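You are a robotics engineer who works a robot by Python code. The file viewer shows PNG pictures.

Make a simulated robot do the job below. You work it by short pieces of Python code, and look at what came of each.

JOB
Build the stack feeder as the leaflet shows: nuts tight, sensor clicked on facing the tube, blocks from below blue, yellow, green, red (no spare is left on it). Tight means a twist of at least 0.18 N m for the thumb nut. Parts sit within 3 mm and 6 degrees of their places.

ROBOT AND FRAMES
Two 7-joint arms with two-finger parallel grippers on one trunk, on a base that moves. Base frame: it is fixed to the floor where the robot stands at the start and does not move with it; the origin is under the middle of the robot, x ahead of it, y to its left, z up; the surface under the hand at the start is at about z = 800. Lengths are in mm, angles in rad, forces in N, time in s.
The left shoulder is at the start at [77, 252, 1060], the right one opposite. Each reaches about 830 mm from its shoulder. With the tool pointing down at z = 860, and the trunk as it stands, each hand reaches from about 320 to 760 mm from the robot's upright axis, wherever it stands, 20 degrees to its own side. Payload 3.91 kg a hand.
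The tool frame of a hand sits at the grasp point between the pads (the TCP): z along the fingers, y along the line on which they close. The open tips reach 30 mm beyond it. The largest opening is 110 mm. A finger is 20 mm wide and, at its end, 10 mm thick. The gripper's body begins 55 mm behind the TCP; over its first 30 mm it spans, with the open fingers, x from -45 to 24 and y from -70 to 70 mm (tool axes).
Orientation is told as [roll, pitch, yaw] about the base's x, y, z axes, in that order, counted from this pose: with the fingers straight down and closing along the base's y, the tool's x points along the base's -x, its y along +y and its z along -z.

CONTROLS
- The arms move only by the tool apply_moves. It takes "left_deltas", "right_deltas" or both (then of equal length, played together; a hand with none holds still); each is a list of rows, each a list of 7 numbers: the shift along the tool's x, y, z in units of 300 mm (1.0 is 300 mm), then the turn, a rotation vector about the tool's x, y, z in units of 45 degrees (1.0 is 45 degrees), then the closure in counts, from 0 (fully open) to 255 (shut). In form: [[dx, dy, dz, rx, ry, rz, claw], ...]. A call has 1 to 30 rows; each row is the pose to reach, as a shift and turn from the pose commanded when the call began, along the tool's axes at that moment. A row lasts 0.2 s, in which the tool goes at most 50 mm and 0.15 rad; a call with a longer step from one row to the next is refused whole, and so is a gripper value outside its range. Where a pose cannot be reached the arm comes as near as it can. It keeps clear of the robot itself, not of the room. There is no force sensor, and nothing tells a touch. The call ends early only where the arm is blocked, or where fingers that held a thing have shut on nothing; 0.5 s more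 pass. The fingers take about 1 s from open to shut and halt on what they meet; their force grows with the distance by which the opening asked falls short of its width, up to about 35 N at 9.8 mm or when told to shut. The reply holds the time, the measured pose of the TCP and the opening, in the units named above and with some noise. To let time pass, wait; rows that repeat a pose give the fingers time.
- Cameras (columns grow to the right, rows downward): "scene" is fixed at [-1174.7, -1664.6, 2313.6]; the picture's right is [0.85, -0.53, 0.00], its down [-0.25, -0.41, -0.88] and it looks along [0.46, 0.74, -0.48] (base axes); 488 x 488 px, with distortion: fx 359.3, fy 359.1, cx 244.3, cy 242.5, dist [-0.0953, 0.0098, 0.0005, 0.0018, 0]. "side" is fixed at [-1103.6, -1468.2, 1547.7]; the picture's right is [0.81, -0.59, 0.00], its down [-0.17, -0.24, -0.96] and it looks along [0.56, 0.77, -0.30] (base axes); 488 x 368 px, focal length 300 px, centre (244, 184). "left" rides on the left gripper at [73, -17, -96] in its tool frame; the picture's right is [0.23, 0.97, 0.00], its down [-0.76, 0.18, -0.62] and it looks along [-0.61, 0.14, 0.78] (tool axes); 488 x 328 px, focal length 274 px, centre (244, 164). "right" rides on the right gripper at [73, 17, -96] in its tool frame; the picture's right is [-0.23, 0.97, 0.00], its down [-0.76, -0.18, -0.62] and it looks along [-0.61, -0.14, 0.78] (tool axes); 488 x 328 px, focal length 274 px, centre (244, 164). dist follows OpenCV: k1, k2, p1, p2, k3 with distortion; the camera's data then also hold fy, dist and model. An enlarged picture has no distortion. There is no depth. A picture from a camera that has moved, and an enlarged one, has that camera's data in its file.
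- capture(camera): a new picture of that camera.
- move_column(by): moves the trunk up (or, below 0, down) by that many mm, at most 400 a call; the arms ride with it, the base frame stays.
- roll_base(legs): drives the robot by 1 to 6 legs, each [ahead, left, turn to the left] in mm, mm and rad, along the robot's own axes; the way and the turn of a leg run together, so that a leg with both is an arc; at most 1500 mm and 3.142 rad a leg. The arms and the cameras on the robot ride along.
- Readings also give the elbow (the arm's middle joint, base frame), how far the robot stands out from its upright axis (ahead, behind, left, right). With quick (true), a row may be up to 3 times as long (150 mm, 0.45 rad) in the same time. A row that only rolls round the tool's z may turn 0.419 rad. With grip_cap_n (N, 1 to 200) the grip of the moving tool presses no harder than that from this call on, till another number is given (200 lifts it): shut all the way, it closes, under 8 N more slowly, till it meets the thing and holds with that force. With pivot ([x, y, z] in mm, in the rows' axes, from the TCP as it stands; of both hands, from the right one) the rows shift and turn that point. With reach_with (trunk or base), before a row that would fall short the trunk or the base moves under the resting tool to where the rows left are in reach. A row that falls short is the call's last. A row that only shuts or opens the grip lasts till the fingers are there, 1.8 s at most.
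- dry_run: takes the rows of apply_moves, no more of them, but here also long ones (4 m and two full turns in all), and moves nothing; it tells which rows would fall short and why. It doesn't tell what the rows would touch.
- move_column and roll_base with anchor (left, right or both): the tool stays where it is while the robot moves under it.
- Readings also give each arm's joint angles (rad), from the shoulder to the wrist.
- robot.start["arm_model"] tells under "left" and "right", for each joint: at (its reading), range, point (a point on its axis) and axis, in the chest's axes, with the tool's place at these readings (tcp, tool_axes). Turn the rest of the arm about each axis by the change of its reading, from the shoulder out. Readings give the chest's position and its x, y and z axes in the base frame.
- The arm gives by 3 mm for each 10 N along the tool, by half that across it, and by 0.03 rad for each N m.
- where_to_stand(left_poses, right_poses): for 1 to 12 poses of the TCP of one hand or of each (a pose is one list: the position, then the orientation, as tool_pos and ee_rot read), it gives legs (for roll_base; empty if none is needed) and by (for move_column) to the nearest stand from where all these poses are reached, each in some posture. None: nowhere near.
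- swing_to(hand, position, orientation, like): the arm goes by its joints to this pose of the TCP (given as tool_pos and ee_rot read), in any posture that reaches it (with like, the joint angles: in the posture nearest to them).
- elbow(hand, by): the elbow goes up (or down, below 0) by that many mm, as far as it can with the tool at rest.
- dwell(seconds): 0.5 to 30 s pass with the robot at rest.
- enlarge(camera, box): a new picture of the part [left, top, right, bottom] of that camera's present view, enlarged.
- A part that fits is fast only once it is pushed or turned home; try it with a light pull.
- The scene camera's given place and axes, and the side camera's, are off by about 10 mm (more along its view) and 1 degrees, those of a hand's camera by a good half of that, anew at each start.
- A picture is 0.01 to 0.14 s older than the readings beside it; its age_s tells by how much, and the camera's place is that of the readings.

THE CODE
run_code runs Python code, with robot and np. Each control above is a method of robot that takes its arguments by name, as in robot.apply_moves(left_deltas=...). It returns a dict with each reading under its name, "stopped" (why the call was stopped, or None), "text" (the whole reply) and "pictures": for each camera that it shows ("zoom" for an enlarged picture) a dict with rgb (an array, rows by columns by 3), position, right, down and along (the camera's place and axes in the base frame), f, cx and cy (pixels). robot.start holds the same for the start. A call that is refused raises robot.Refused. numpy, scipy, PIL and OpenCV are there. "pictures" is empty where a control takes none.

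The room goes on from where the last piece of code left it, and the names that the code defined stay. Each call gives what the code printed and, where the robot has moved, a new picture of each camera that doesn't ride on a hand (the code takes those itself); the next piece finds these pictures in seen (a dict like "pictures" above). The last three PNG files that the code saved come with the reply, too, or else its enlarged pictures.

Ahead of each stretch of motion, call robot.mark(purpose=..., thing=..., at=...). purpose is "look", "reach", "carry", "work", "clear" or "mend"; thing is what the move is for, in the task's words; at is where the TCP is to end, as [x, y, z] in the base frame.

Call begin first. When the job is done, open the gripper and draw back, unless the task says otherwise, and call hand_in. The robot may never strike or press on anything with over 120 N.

Request:
begin()

```text
The code runs in /workdir/runs/start0.
time_s: 0.0
left_tool_pos: [432.0, 3.7, 1128.5]
left_ee_rot: [0.0, -0.002, 0.0]
left_grip_width: 109.7
left_joint angles: [2.656, 0.208, -1.426, 1.527, -1.059, 1.82, -1.717]
left_elbow: [363.4, 293.7, 1226.0]
right_tool_pos: [413.5, -407.7, 1063.8]
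right_ee_rot: [-0.001, -0.001, 0.002]
right_grip_width: 110.1
right_joint angles: [0.386, 2.072, 0.457, 1.915, 2.117, -1.62, 0.518]
right_elbow: [135.9, -538.1, 1221.5]
trunk travel left (down, up): [-322.0, 192.0]
robot x, y, heading: [1.6, 1.8, 0.002]
stands out: [478.0, 312.0, 356.0, 617.0]
chest position: [59.7, 0.5, 1069.3]
chest axes: [[0.8442, 0.0, -0.536], [0.0, 1.0, 0.0], [0.536, 0.0, 0.8442]]
at 0 s; pictures: scene, side
```

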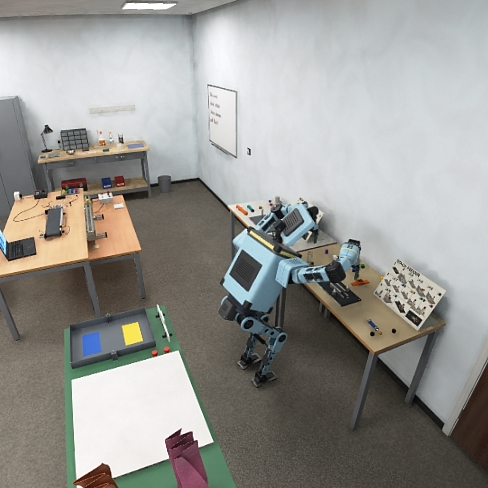

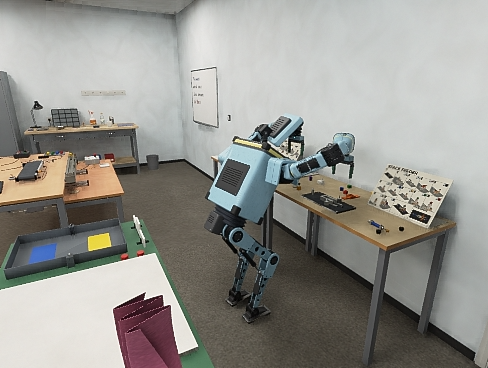

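```python
from PIL import Image
import numpy as np, cv2
def save(p,name,s=1):
    im=Image.fromarray(np.array(p['rgb']).astype(np.uint8))
    if s!=1: im=im.resize((int(im.width*s),int(im.height*s)),Image.LANCZOS)
    im.save(name)
def zoom(cam,box,name,s=1):
    p=robot.enlarge(camera=cam,box=box)['pictures']['zoom']; save(p,name,s); return p
z1=zoom('side',[365,155,455,235],'a.png',2)
z2=zoom('scene',[368,252,452,336],'b.png',2)
z3=zoom('side',[285,160,415,255],'c.png',2)
print({k:v for k,v in z1.items() if k!='rgb'}, z1['rgb'].shape)
print(robot.start.keys())
print(robot.start['arm_model'])
```

```text
{'position': array([-1103.6, -1468.2,  1547.7]), 'right': array([ 0.8075, -0.5899,  0.    ]), 'down': array([-0.1745, -0.2388, -0.9553]), 'along': array([ 0.5635,  0.7714, -0.2958]), 'f': 1380.6, 'cx': -519.6, 'cy': 133.4, 'age_s': 0.113} (368, 488, 3)
dict_keys(['stopped', 'text', 'time_s', 'left_tool_pos', 'left_ee_rot', 'left_grip_width', 'left_joint angles', 'left_elbow', 'right_tool_pos', 'right_ee_rot', 'right_grip_width', 'right_joint angles', 'right_elbow', 'trunk travel left (down, up)', 'robot x, y, heading', 'stands out', 'chest position', 'chest axes', 'pictures', 'arm_model'])
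{'left': {'at': [2.65587, 0.20839, -1.42593, 1.52786, -1.05872, 1.8202, -1.71705], 'range': [[-1.15192, 2.96706], [-0.40143, 2.56563], [-2.56563, 2.56563], [0.03491, 2.51327], [-2.86234, 2.86234], [-2.00713, 2.00713], [-3.00197, 3.00197]], 'point': [[20.0, 182.0, 0.0], [20.0, 252.0, 0.0], [65.6, 272.6, 86.4], [171.0, 291.8, 295.4], [183.6, 205.0, 349.1], [181.0, 4.8, 408.6], [210.5, 4.8, 362.2]], 'axis': [[0.0, -1.0, 0.0], [-0.8843, 0.0, 0.4668], [-0.4567, -0.2068, -0.8652], [0.889, -0.1412, -0.4356], [0.0124, 0.9584, -0.2852], [0.8346, 0.1472, 0.5308], [-0.5367, 0.0006, 0.8437]], 'slides': [False, False, False, False, False, False, False], 'tcp': [282.9, 4.7, 248.3], 'tool_axes': [[-0.8437, -0.0015, -0.5367], [-0.001, 1.0, -0.0013], [0.5367, -0.0006, -0.8437]]}, 'right': {'at': [0.38519, 2.07153, 0.4578, 1.91393, 2.11674, -1.61879, 0.51836], 'range': [[-1.15192, 2.96706], [-0.40143, 2.56563], [-2.56563, 2.56563], [0.03491, 2.51327], [-2.86234, 2.86234], [-2.00713, 2.00713], [-3.00197, 3.00197]], 'point': [[20.0, -182.0, 0.0], [20.0, -252.0, 0.0], [2.0, -339.6, 44.4], [-19.4, -537.6, 168.9], [51.8, -511.6, 238.3], [199.4, -408.2, 344.0], [228.9, -408.2, 297.6]], 'axis': [[0.0, -1.0, 0.0], [-0.9268, 0.0, -0.3757], [-0.1803, -0.8773, 0.4449], [-0.7052, 0.4306, 0.5633], [0.7064, 0.4949, 0.506], [0.4182, -0.8686, 0.2657], [0.5365, 0.0001, -0.8439]], 'slides': [False, False, False, False, False, False, False], 'tcp': [301.3, -408.2, 183.6], 'tool_axes': [[-0.8439, 0.0, -0.5365], [-0.0001, 1.0, 0.0001], [0.5365, 0.0001, -0.8439]]}}
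at 0 s; pictures: a.png, b.png, c.png
```

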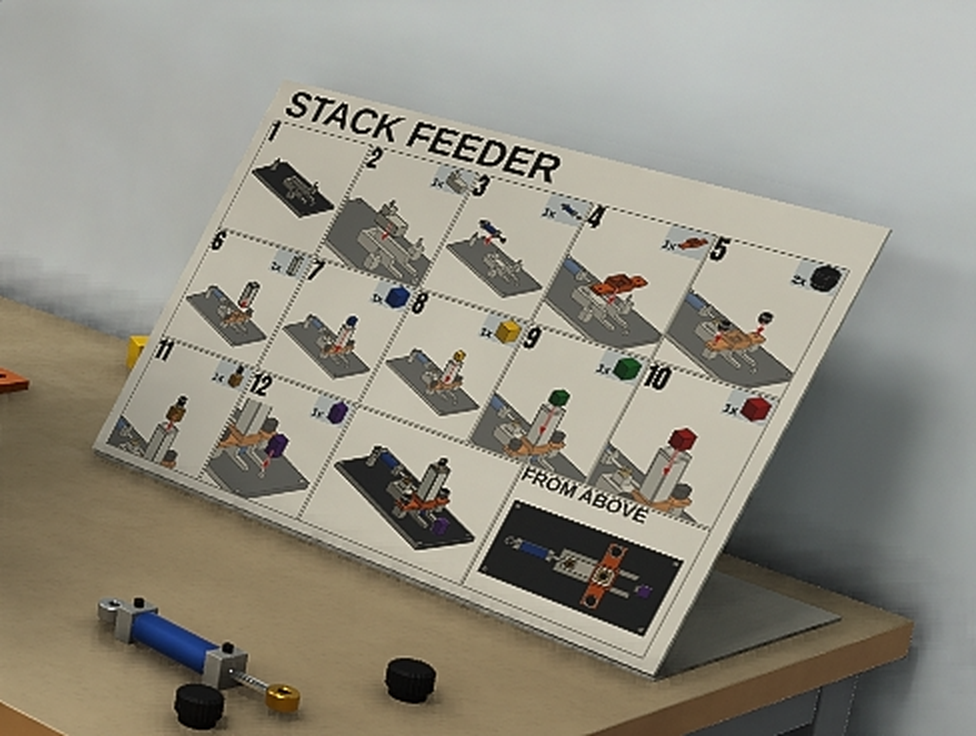

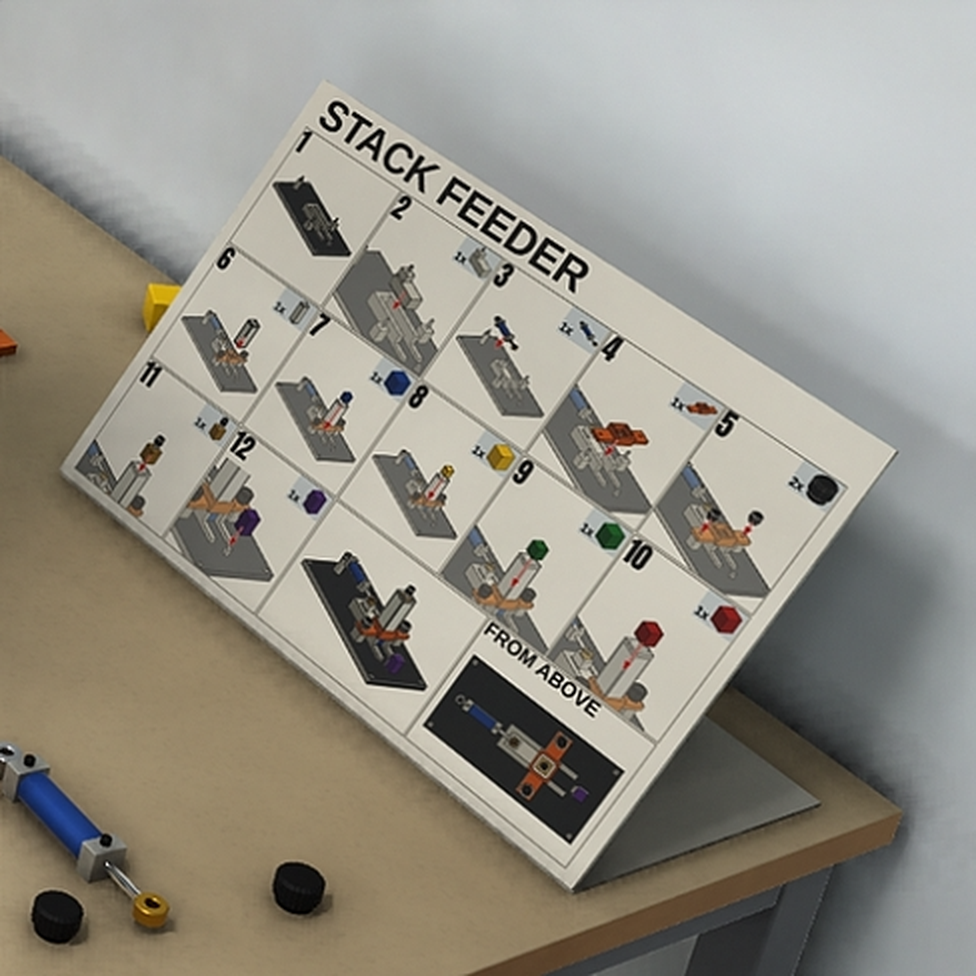

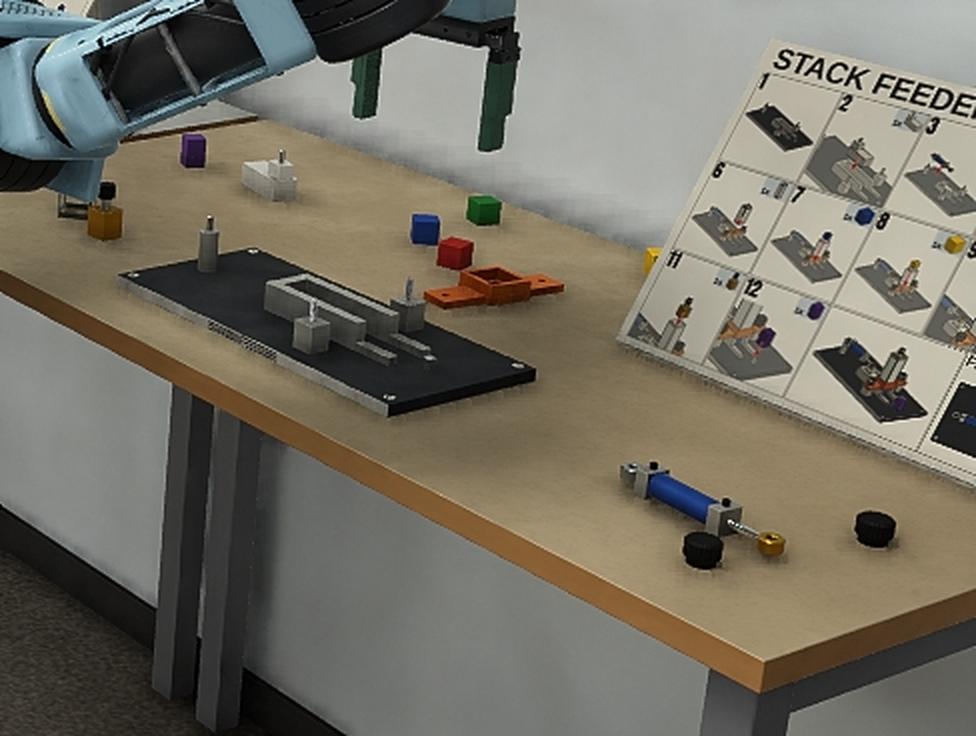

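```python
L0=robot.capture(camera='left')['pictures']['left']; save(L0,'a.png',2)
R0=robot.capture(camera='right')['pictures']['right']; save(R0,'b.png',2)
z=zoom('scene',[290,215,410,335],'c.png',2)
for p in (L0,R0): print({k:v for k,v in p.items() if k!='rgb'})
```

```text
{'position': array([ 359.4,  -12. , 1224.4]), 'right': array([-2.274e-01,  9.738e-01, -3.000e-04]), 'down': array([0.7609, 0.1778, 0.624 ]), 'along': array([ 0.6078,  0.1416, -0.7814]), 'f': 274.2, 'cx': 244.0, 'cy': 164.0, 'age_s': 0.028}
{'position': array([ 339. , -391.4, 1159.3]), 'right': array([ 0.2261,  0.974 , -0.0012]), 'down': array([ 0.7614, -0.1759,  0.624 ]), 'along': array([ 0.6076, -0.142 , -0.7814]), 'f': 274.2, 'cx': 244.0, 'cy': 164.0, 'age_s': 0.021}
at 0 s; pictures: a.png, b.png, c.png
```

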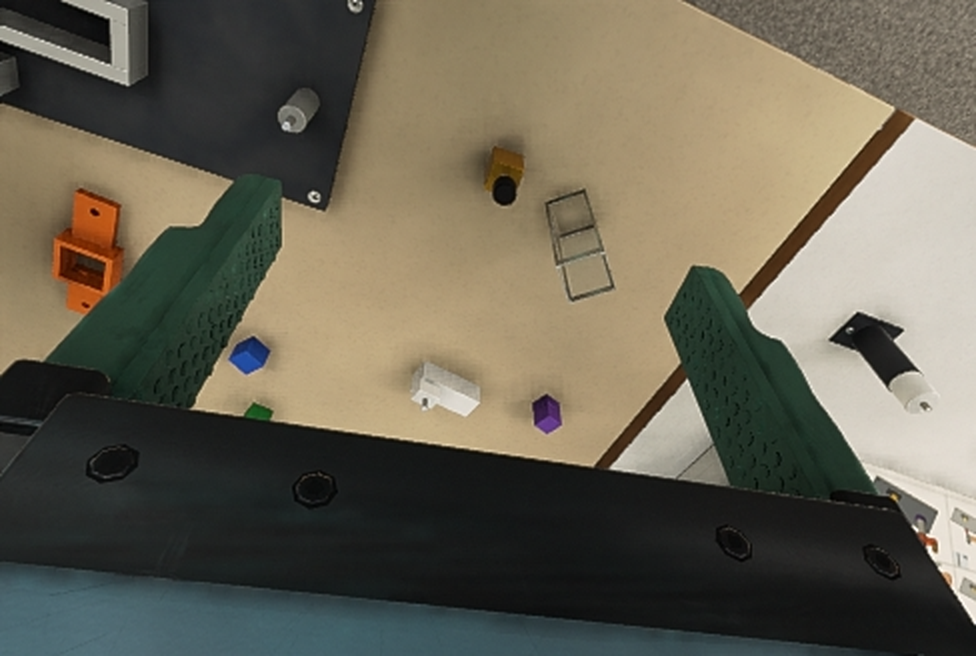

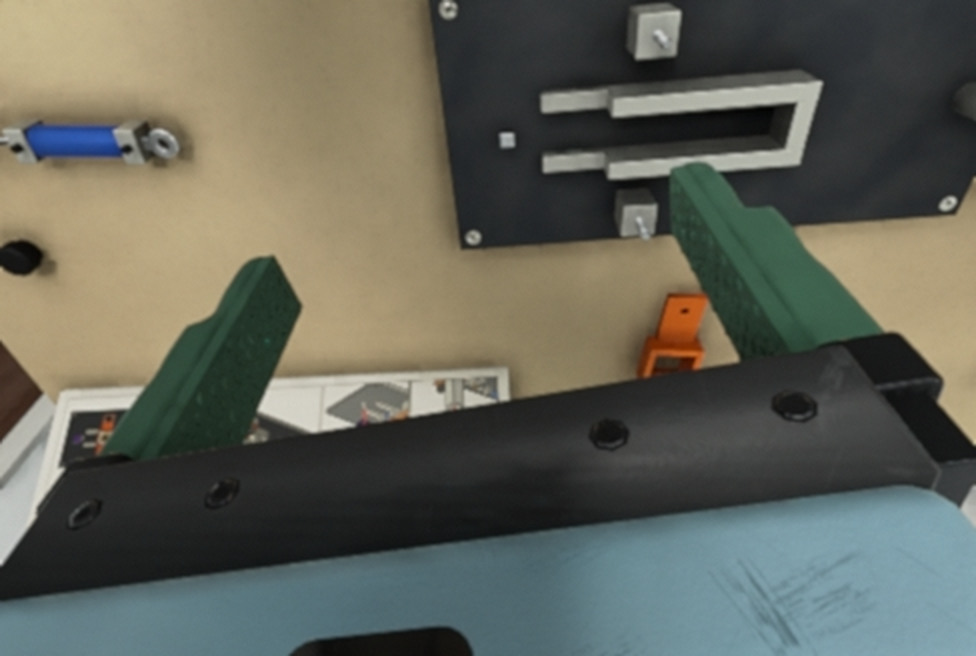

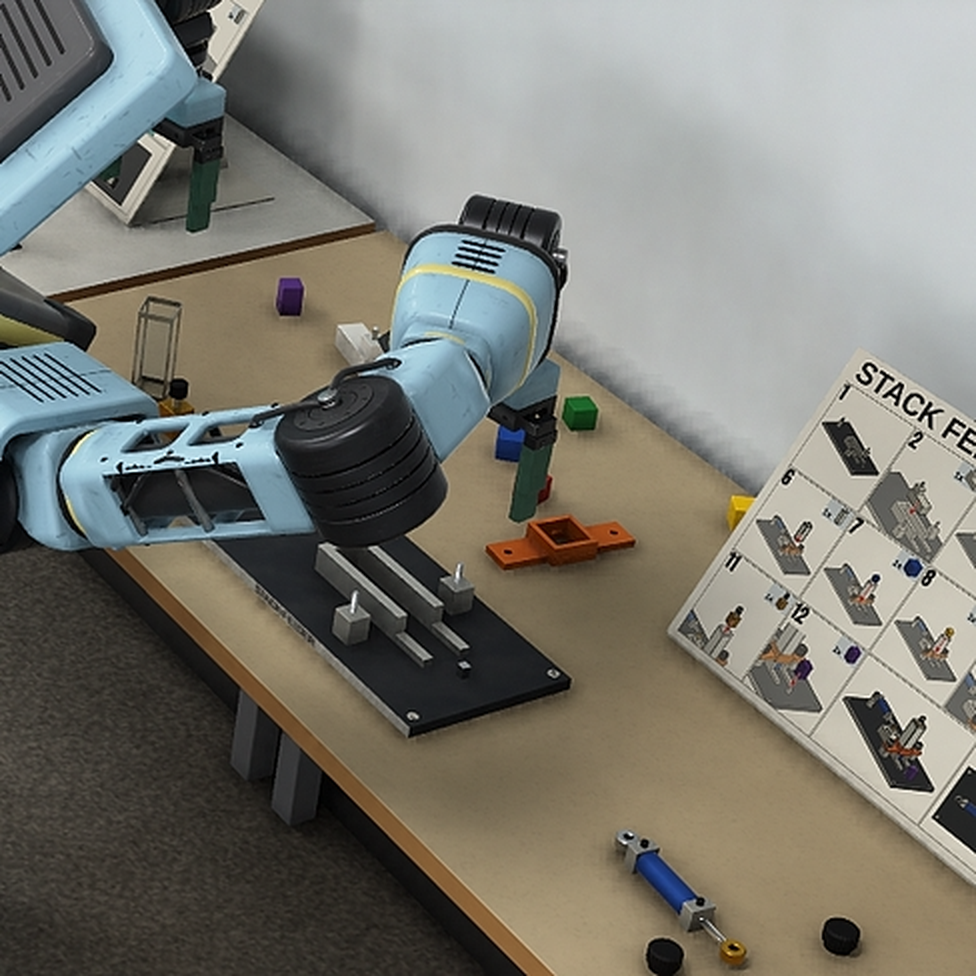

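```python
def zavg(cam,box,n=4):
    ps=[robot.enlarge(camera=cam,box=box)['pictures']['zoom'] for _ in range(n)]
    p=dict(ps[0]); p['rgb']=np.mean([np.array(q['rgb']).astype(float) for q in ps],0); return p
def ray(p,u,v):
    d=np.array(p['along'])+np.array(p['right'])*(u-p['cx'])/p['f']+np.array(p['down'])*(v-p['cy'])/p['f']
    return np.array(p['position']),d/np.linalg.norm(d)
def proj(p,X):
    d=np.array(X,float)-np.array(p['position']); z=d@np.array(p['along'])
    return np.stack([p['cx']+p['f']*(d@np.array(p['right']))/z,p['cy']+p['f']*(d@np.array(p['down']))/z],-1)
def onz(p,u,v,z):
    o,d=ray(p,u,v); return o+d*(z-o[2])/d[2]
def tri(rays):
    A=np.zeros((3,3));b=np.zeros(3)
    for o,d in rays:
        M=np.eye(3)-np.outer(d,d);A+=M;b+=M@o
    X=np.linalg.solve(A,b)
    return X,[float(np.linalg.norm(np.cross(X-o,d))) for o,d in rays]
np.set_printoptions(precision=2,suppress=True,linewidth=160)
# leaflet corners in z1 (side)
c1=np.array([[283,80],[891,229],[656,677],[93,448]])/2
def remap(src,dst,pts):
    return np.array([proj(dst,sum(ray(src,*q))) for q in pts])
W,H=1500,1040
acc=np.zeros((H,W,3));wt=np.zeros((H,W,1))
for box in ([368,160,422,201],[400,165,454,206],[366,188,420,229],[398,192,452,233]):
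    p=zavg('side',box,3)
    c=remap(z1,p,c1)
    Hm=cv2.getPerspectiveTransform(c.astype(np.float32),np.float32([[0,0],[W,0],[W,H],[0,H]]))
    acc+=cv2.warpPerspective(p['rgb'],Hm,(W,H),flags=cv2.INTER_CUBIC)
    wt+=cv2.warpPerspective(np.ones(p['rgb'].shape[:2]),Hm,(W,H))[...,None]
Image.fromarray(np.clip(acc/np.maximum(wt,1e-3),0,255).astype(np.uint8)).save('a.png')
c2=np.array([[323,81],[896,449],[571,889],[59,470]])/2
acc=np.zeros((H,W,3));wt=np.zeros((H,W,1))
for box in ([370,256,420,306],[400,266,450,316],[370,282,420,332],[398,284,448,334]):
    p=zavg('scene',box,3)
    c=remap(z2,p,c2)
    Hm=cv2.getPerspectiveTransform(c.astype(np.float32),np.float32([[0,0],[W,0],[W,H],[0,H]]))
    acc+=cv2.warpPerspective(p['rgb'],Hm,(W,H),flags=cv2.INTER_CUBIC)
    wt+=cv2.warpPerspective(np.ones(p['rgb'].shape[:2]),Hm,(W,H))[...,None]
Image.fromarray(np.clip(acc/np.maximum(wt,1e-3),0,255).astype(np.uint8)).save('b.png')
```

```text
at 0 s; pictures: a.png, b.png
```

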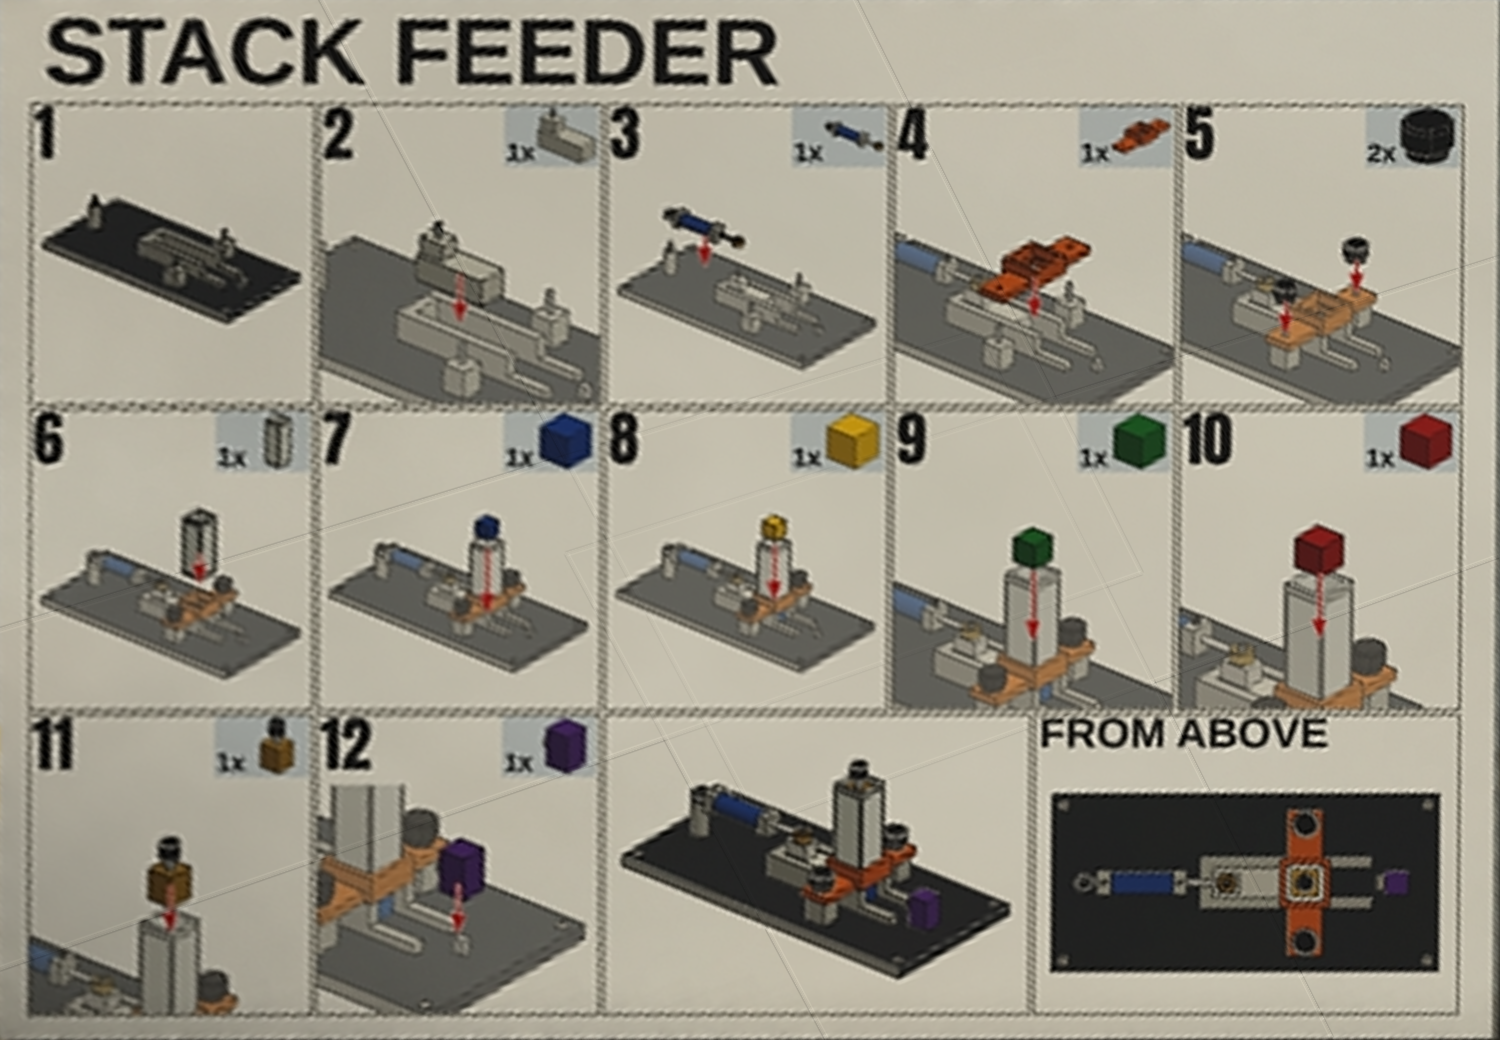

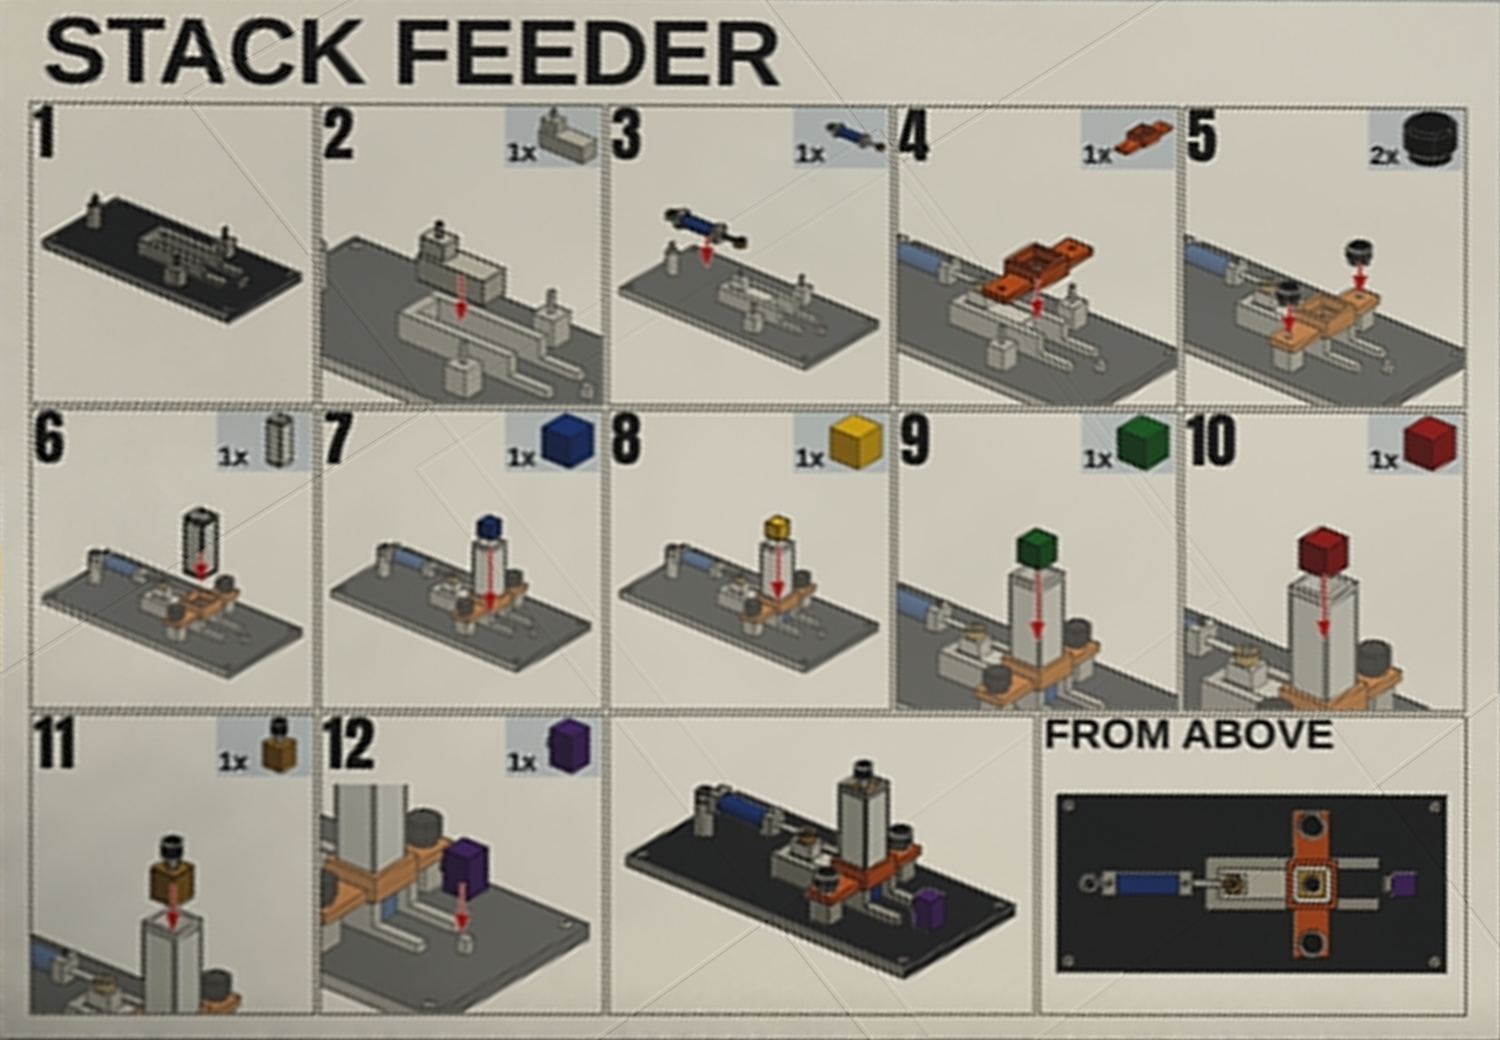

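```python
Ls=zavg('left',[195,165,295,232]); save(Ls,'a.png',2)
Lt=zavg('left',[215,65,345,152]); save(Lt,'b.png',2)
Lb=zavg('left',[0,85,150,215]); save(Lb,'c.png',2)
print(Ls['rgb'].shape,Lb['rgb'].shape)
```

```text
(328, 488, 3) (328, 488, 3)
at 0 s; pictures: a.png, b.png, c.png
```

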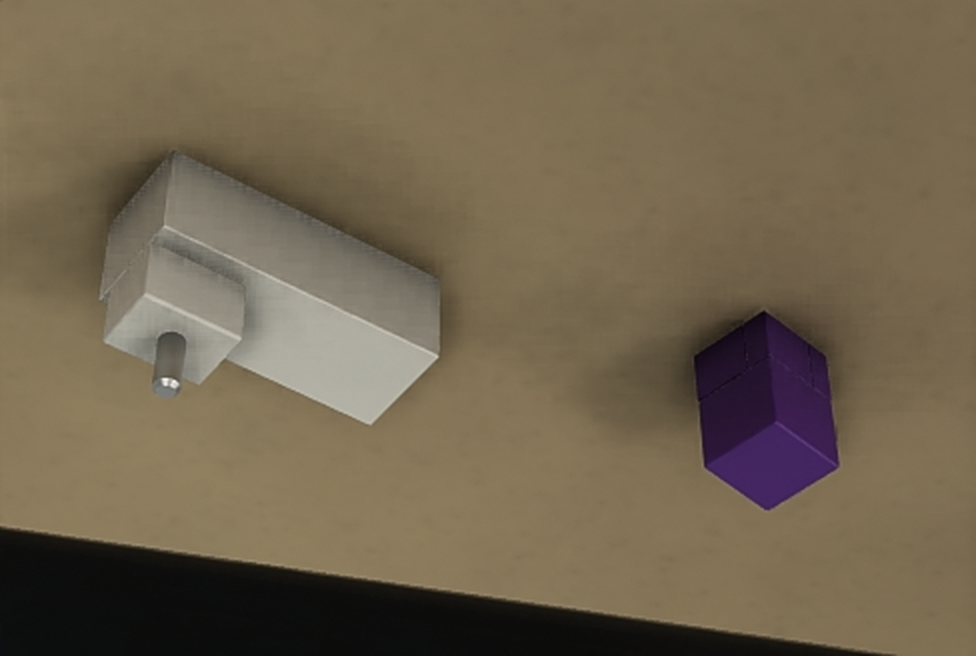

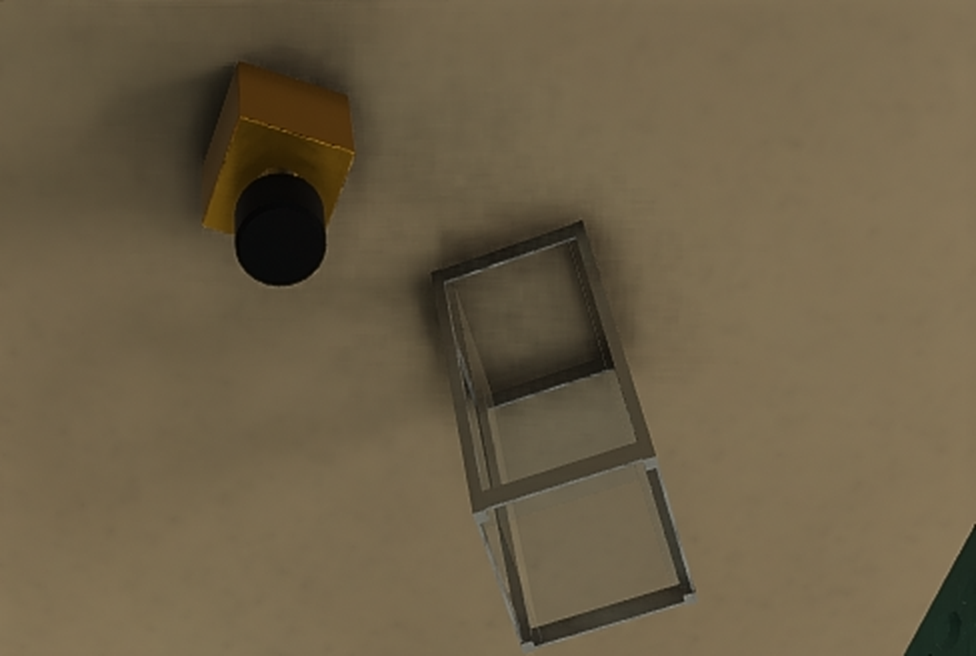

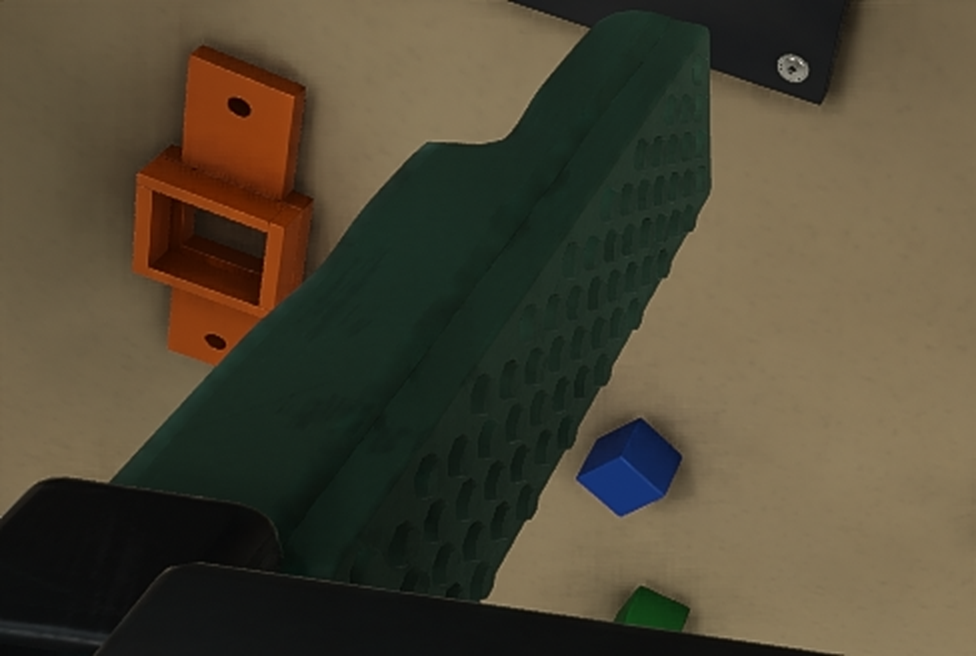

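```python
Rp=zavg('right',[235,0,420,124]); save(Rp,'a.png',3)
Rc=zavg('right',[0,50,130,145]); save(Rc,'b.png',2)
Lp=zavg('left',[0,0,190,125]); save(Lp,'c.png',3)
```

```text
at 0 s; pictures: a.png, b.png, c.png
```

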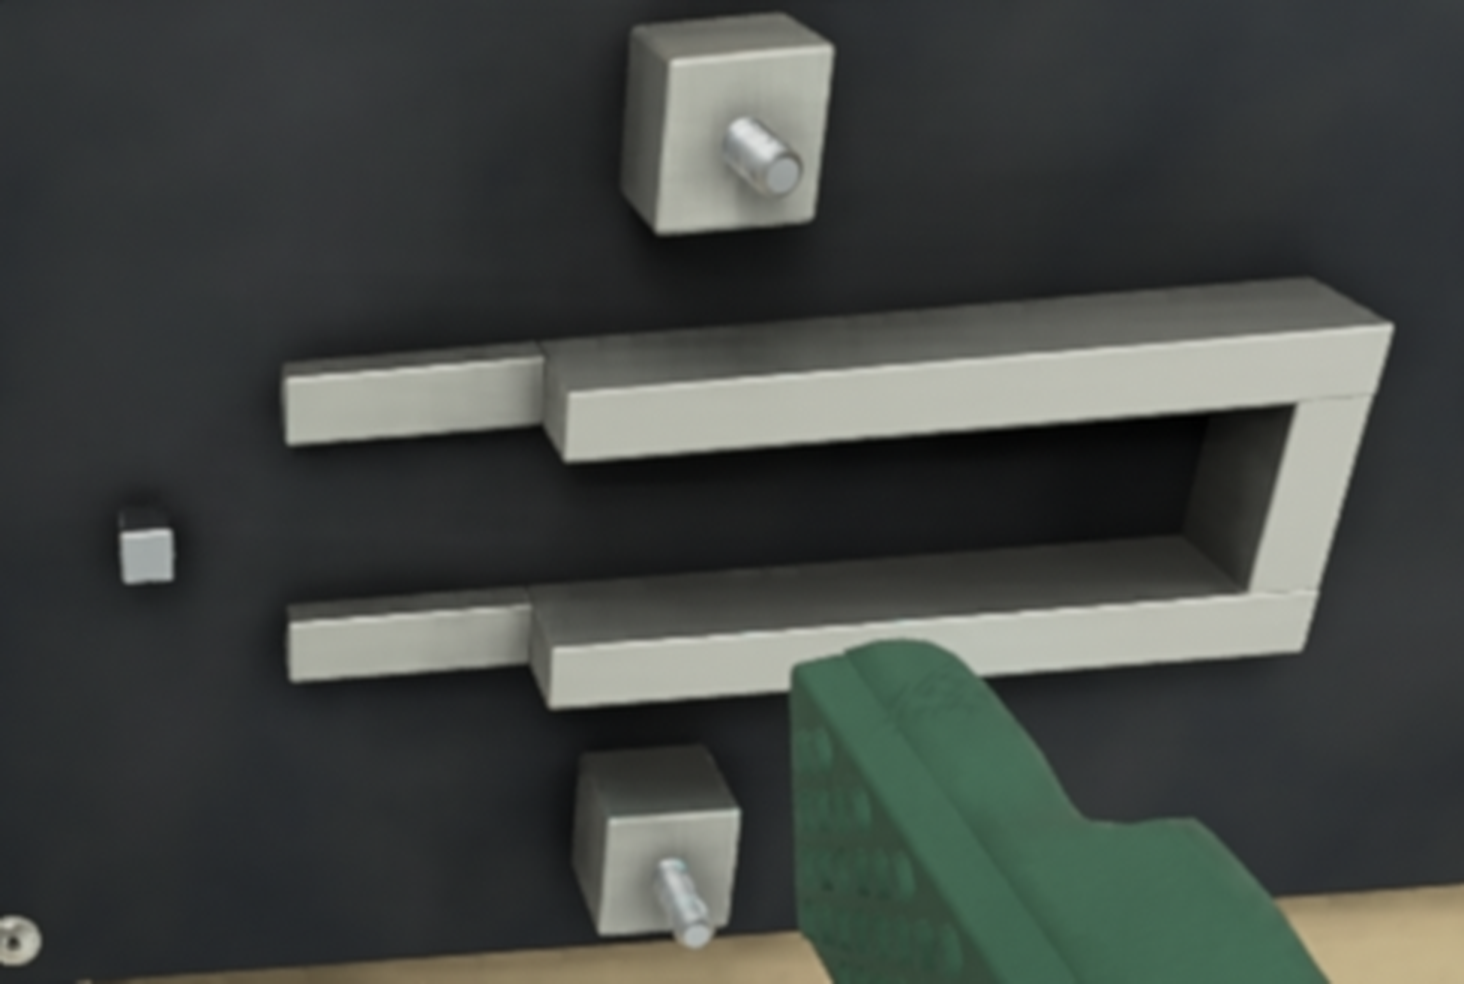

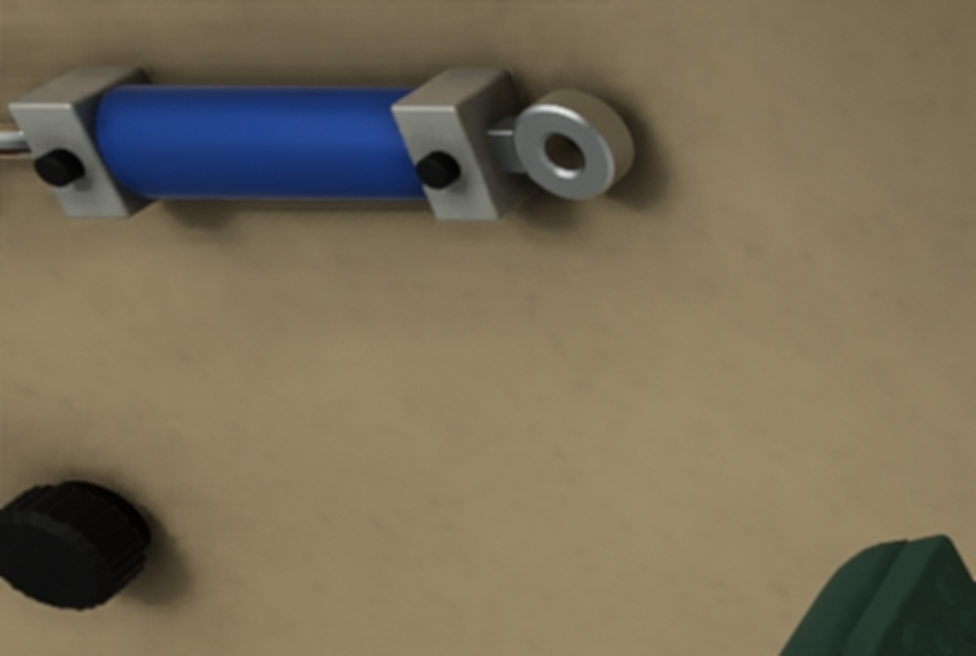

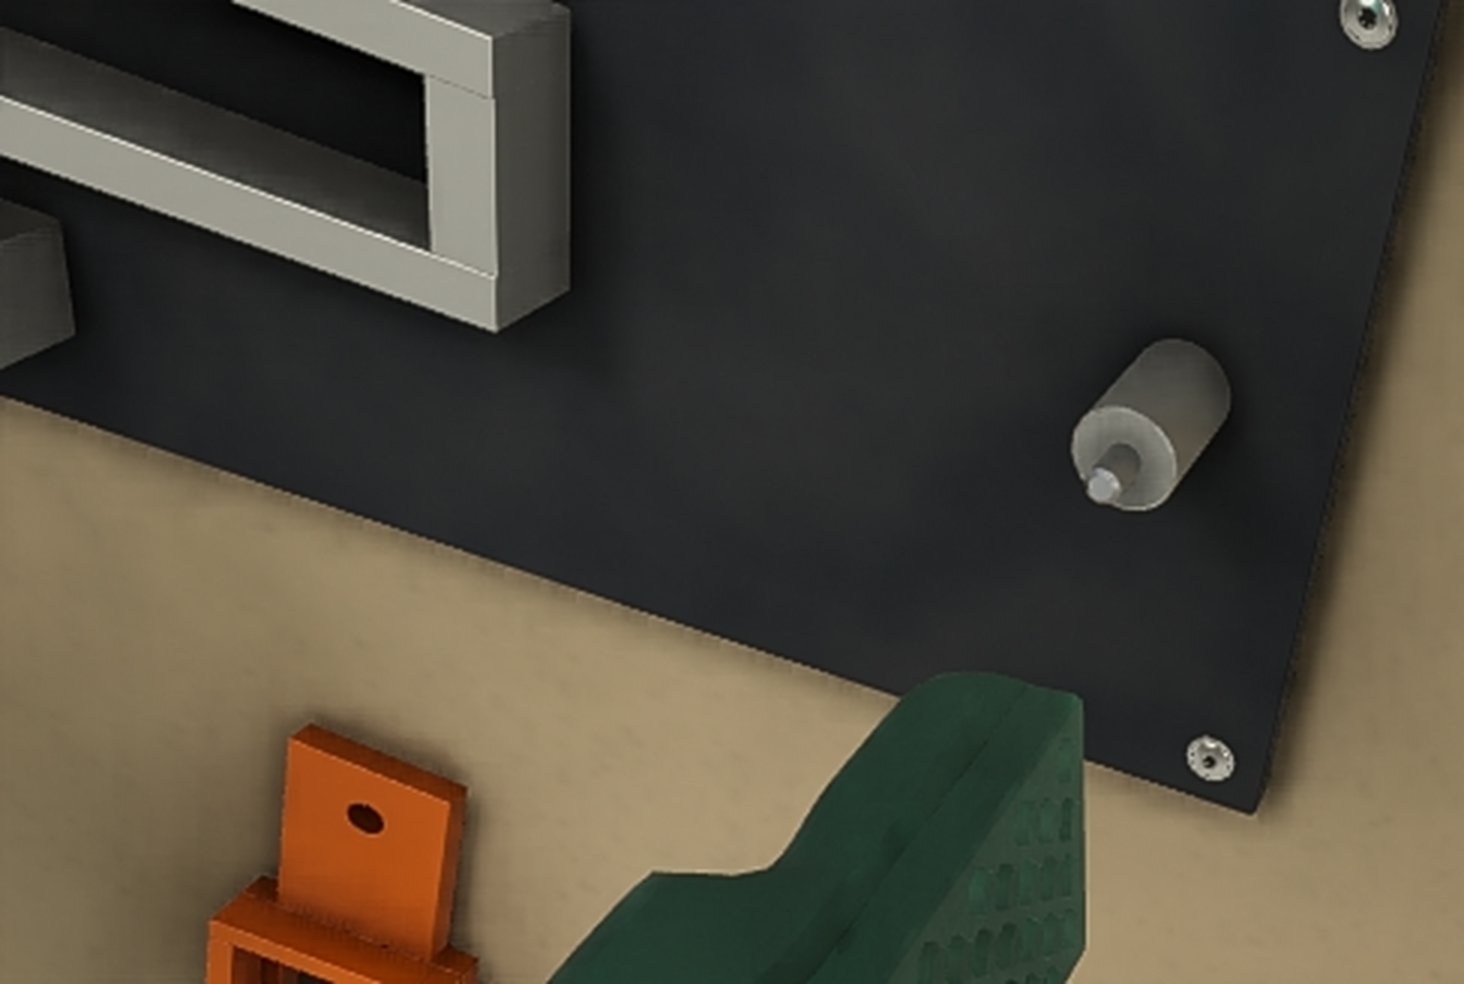

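```python
Sp=zavg('side',[298,178,362,226]); save(Sp,'a.png',3)
Sq=zavg('side',[288,168,338,206]); save(Sq,'b.png',3)
Cp=zavg('scene',[312,260,372,310]); save(Cp,'c.png',3)
```

```text
at 0 s; pictures: a.png, b.png, c.png
```

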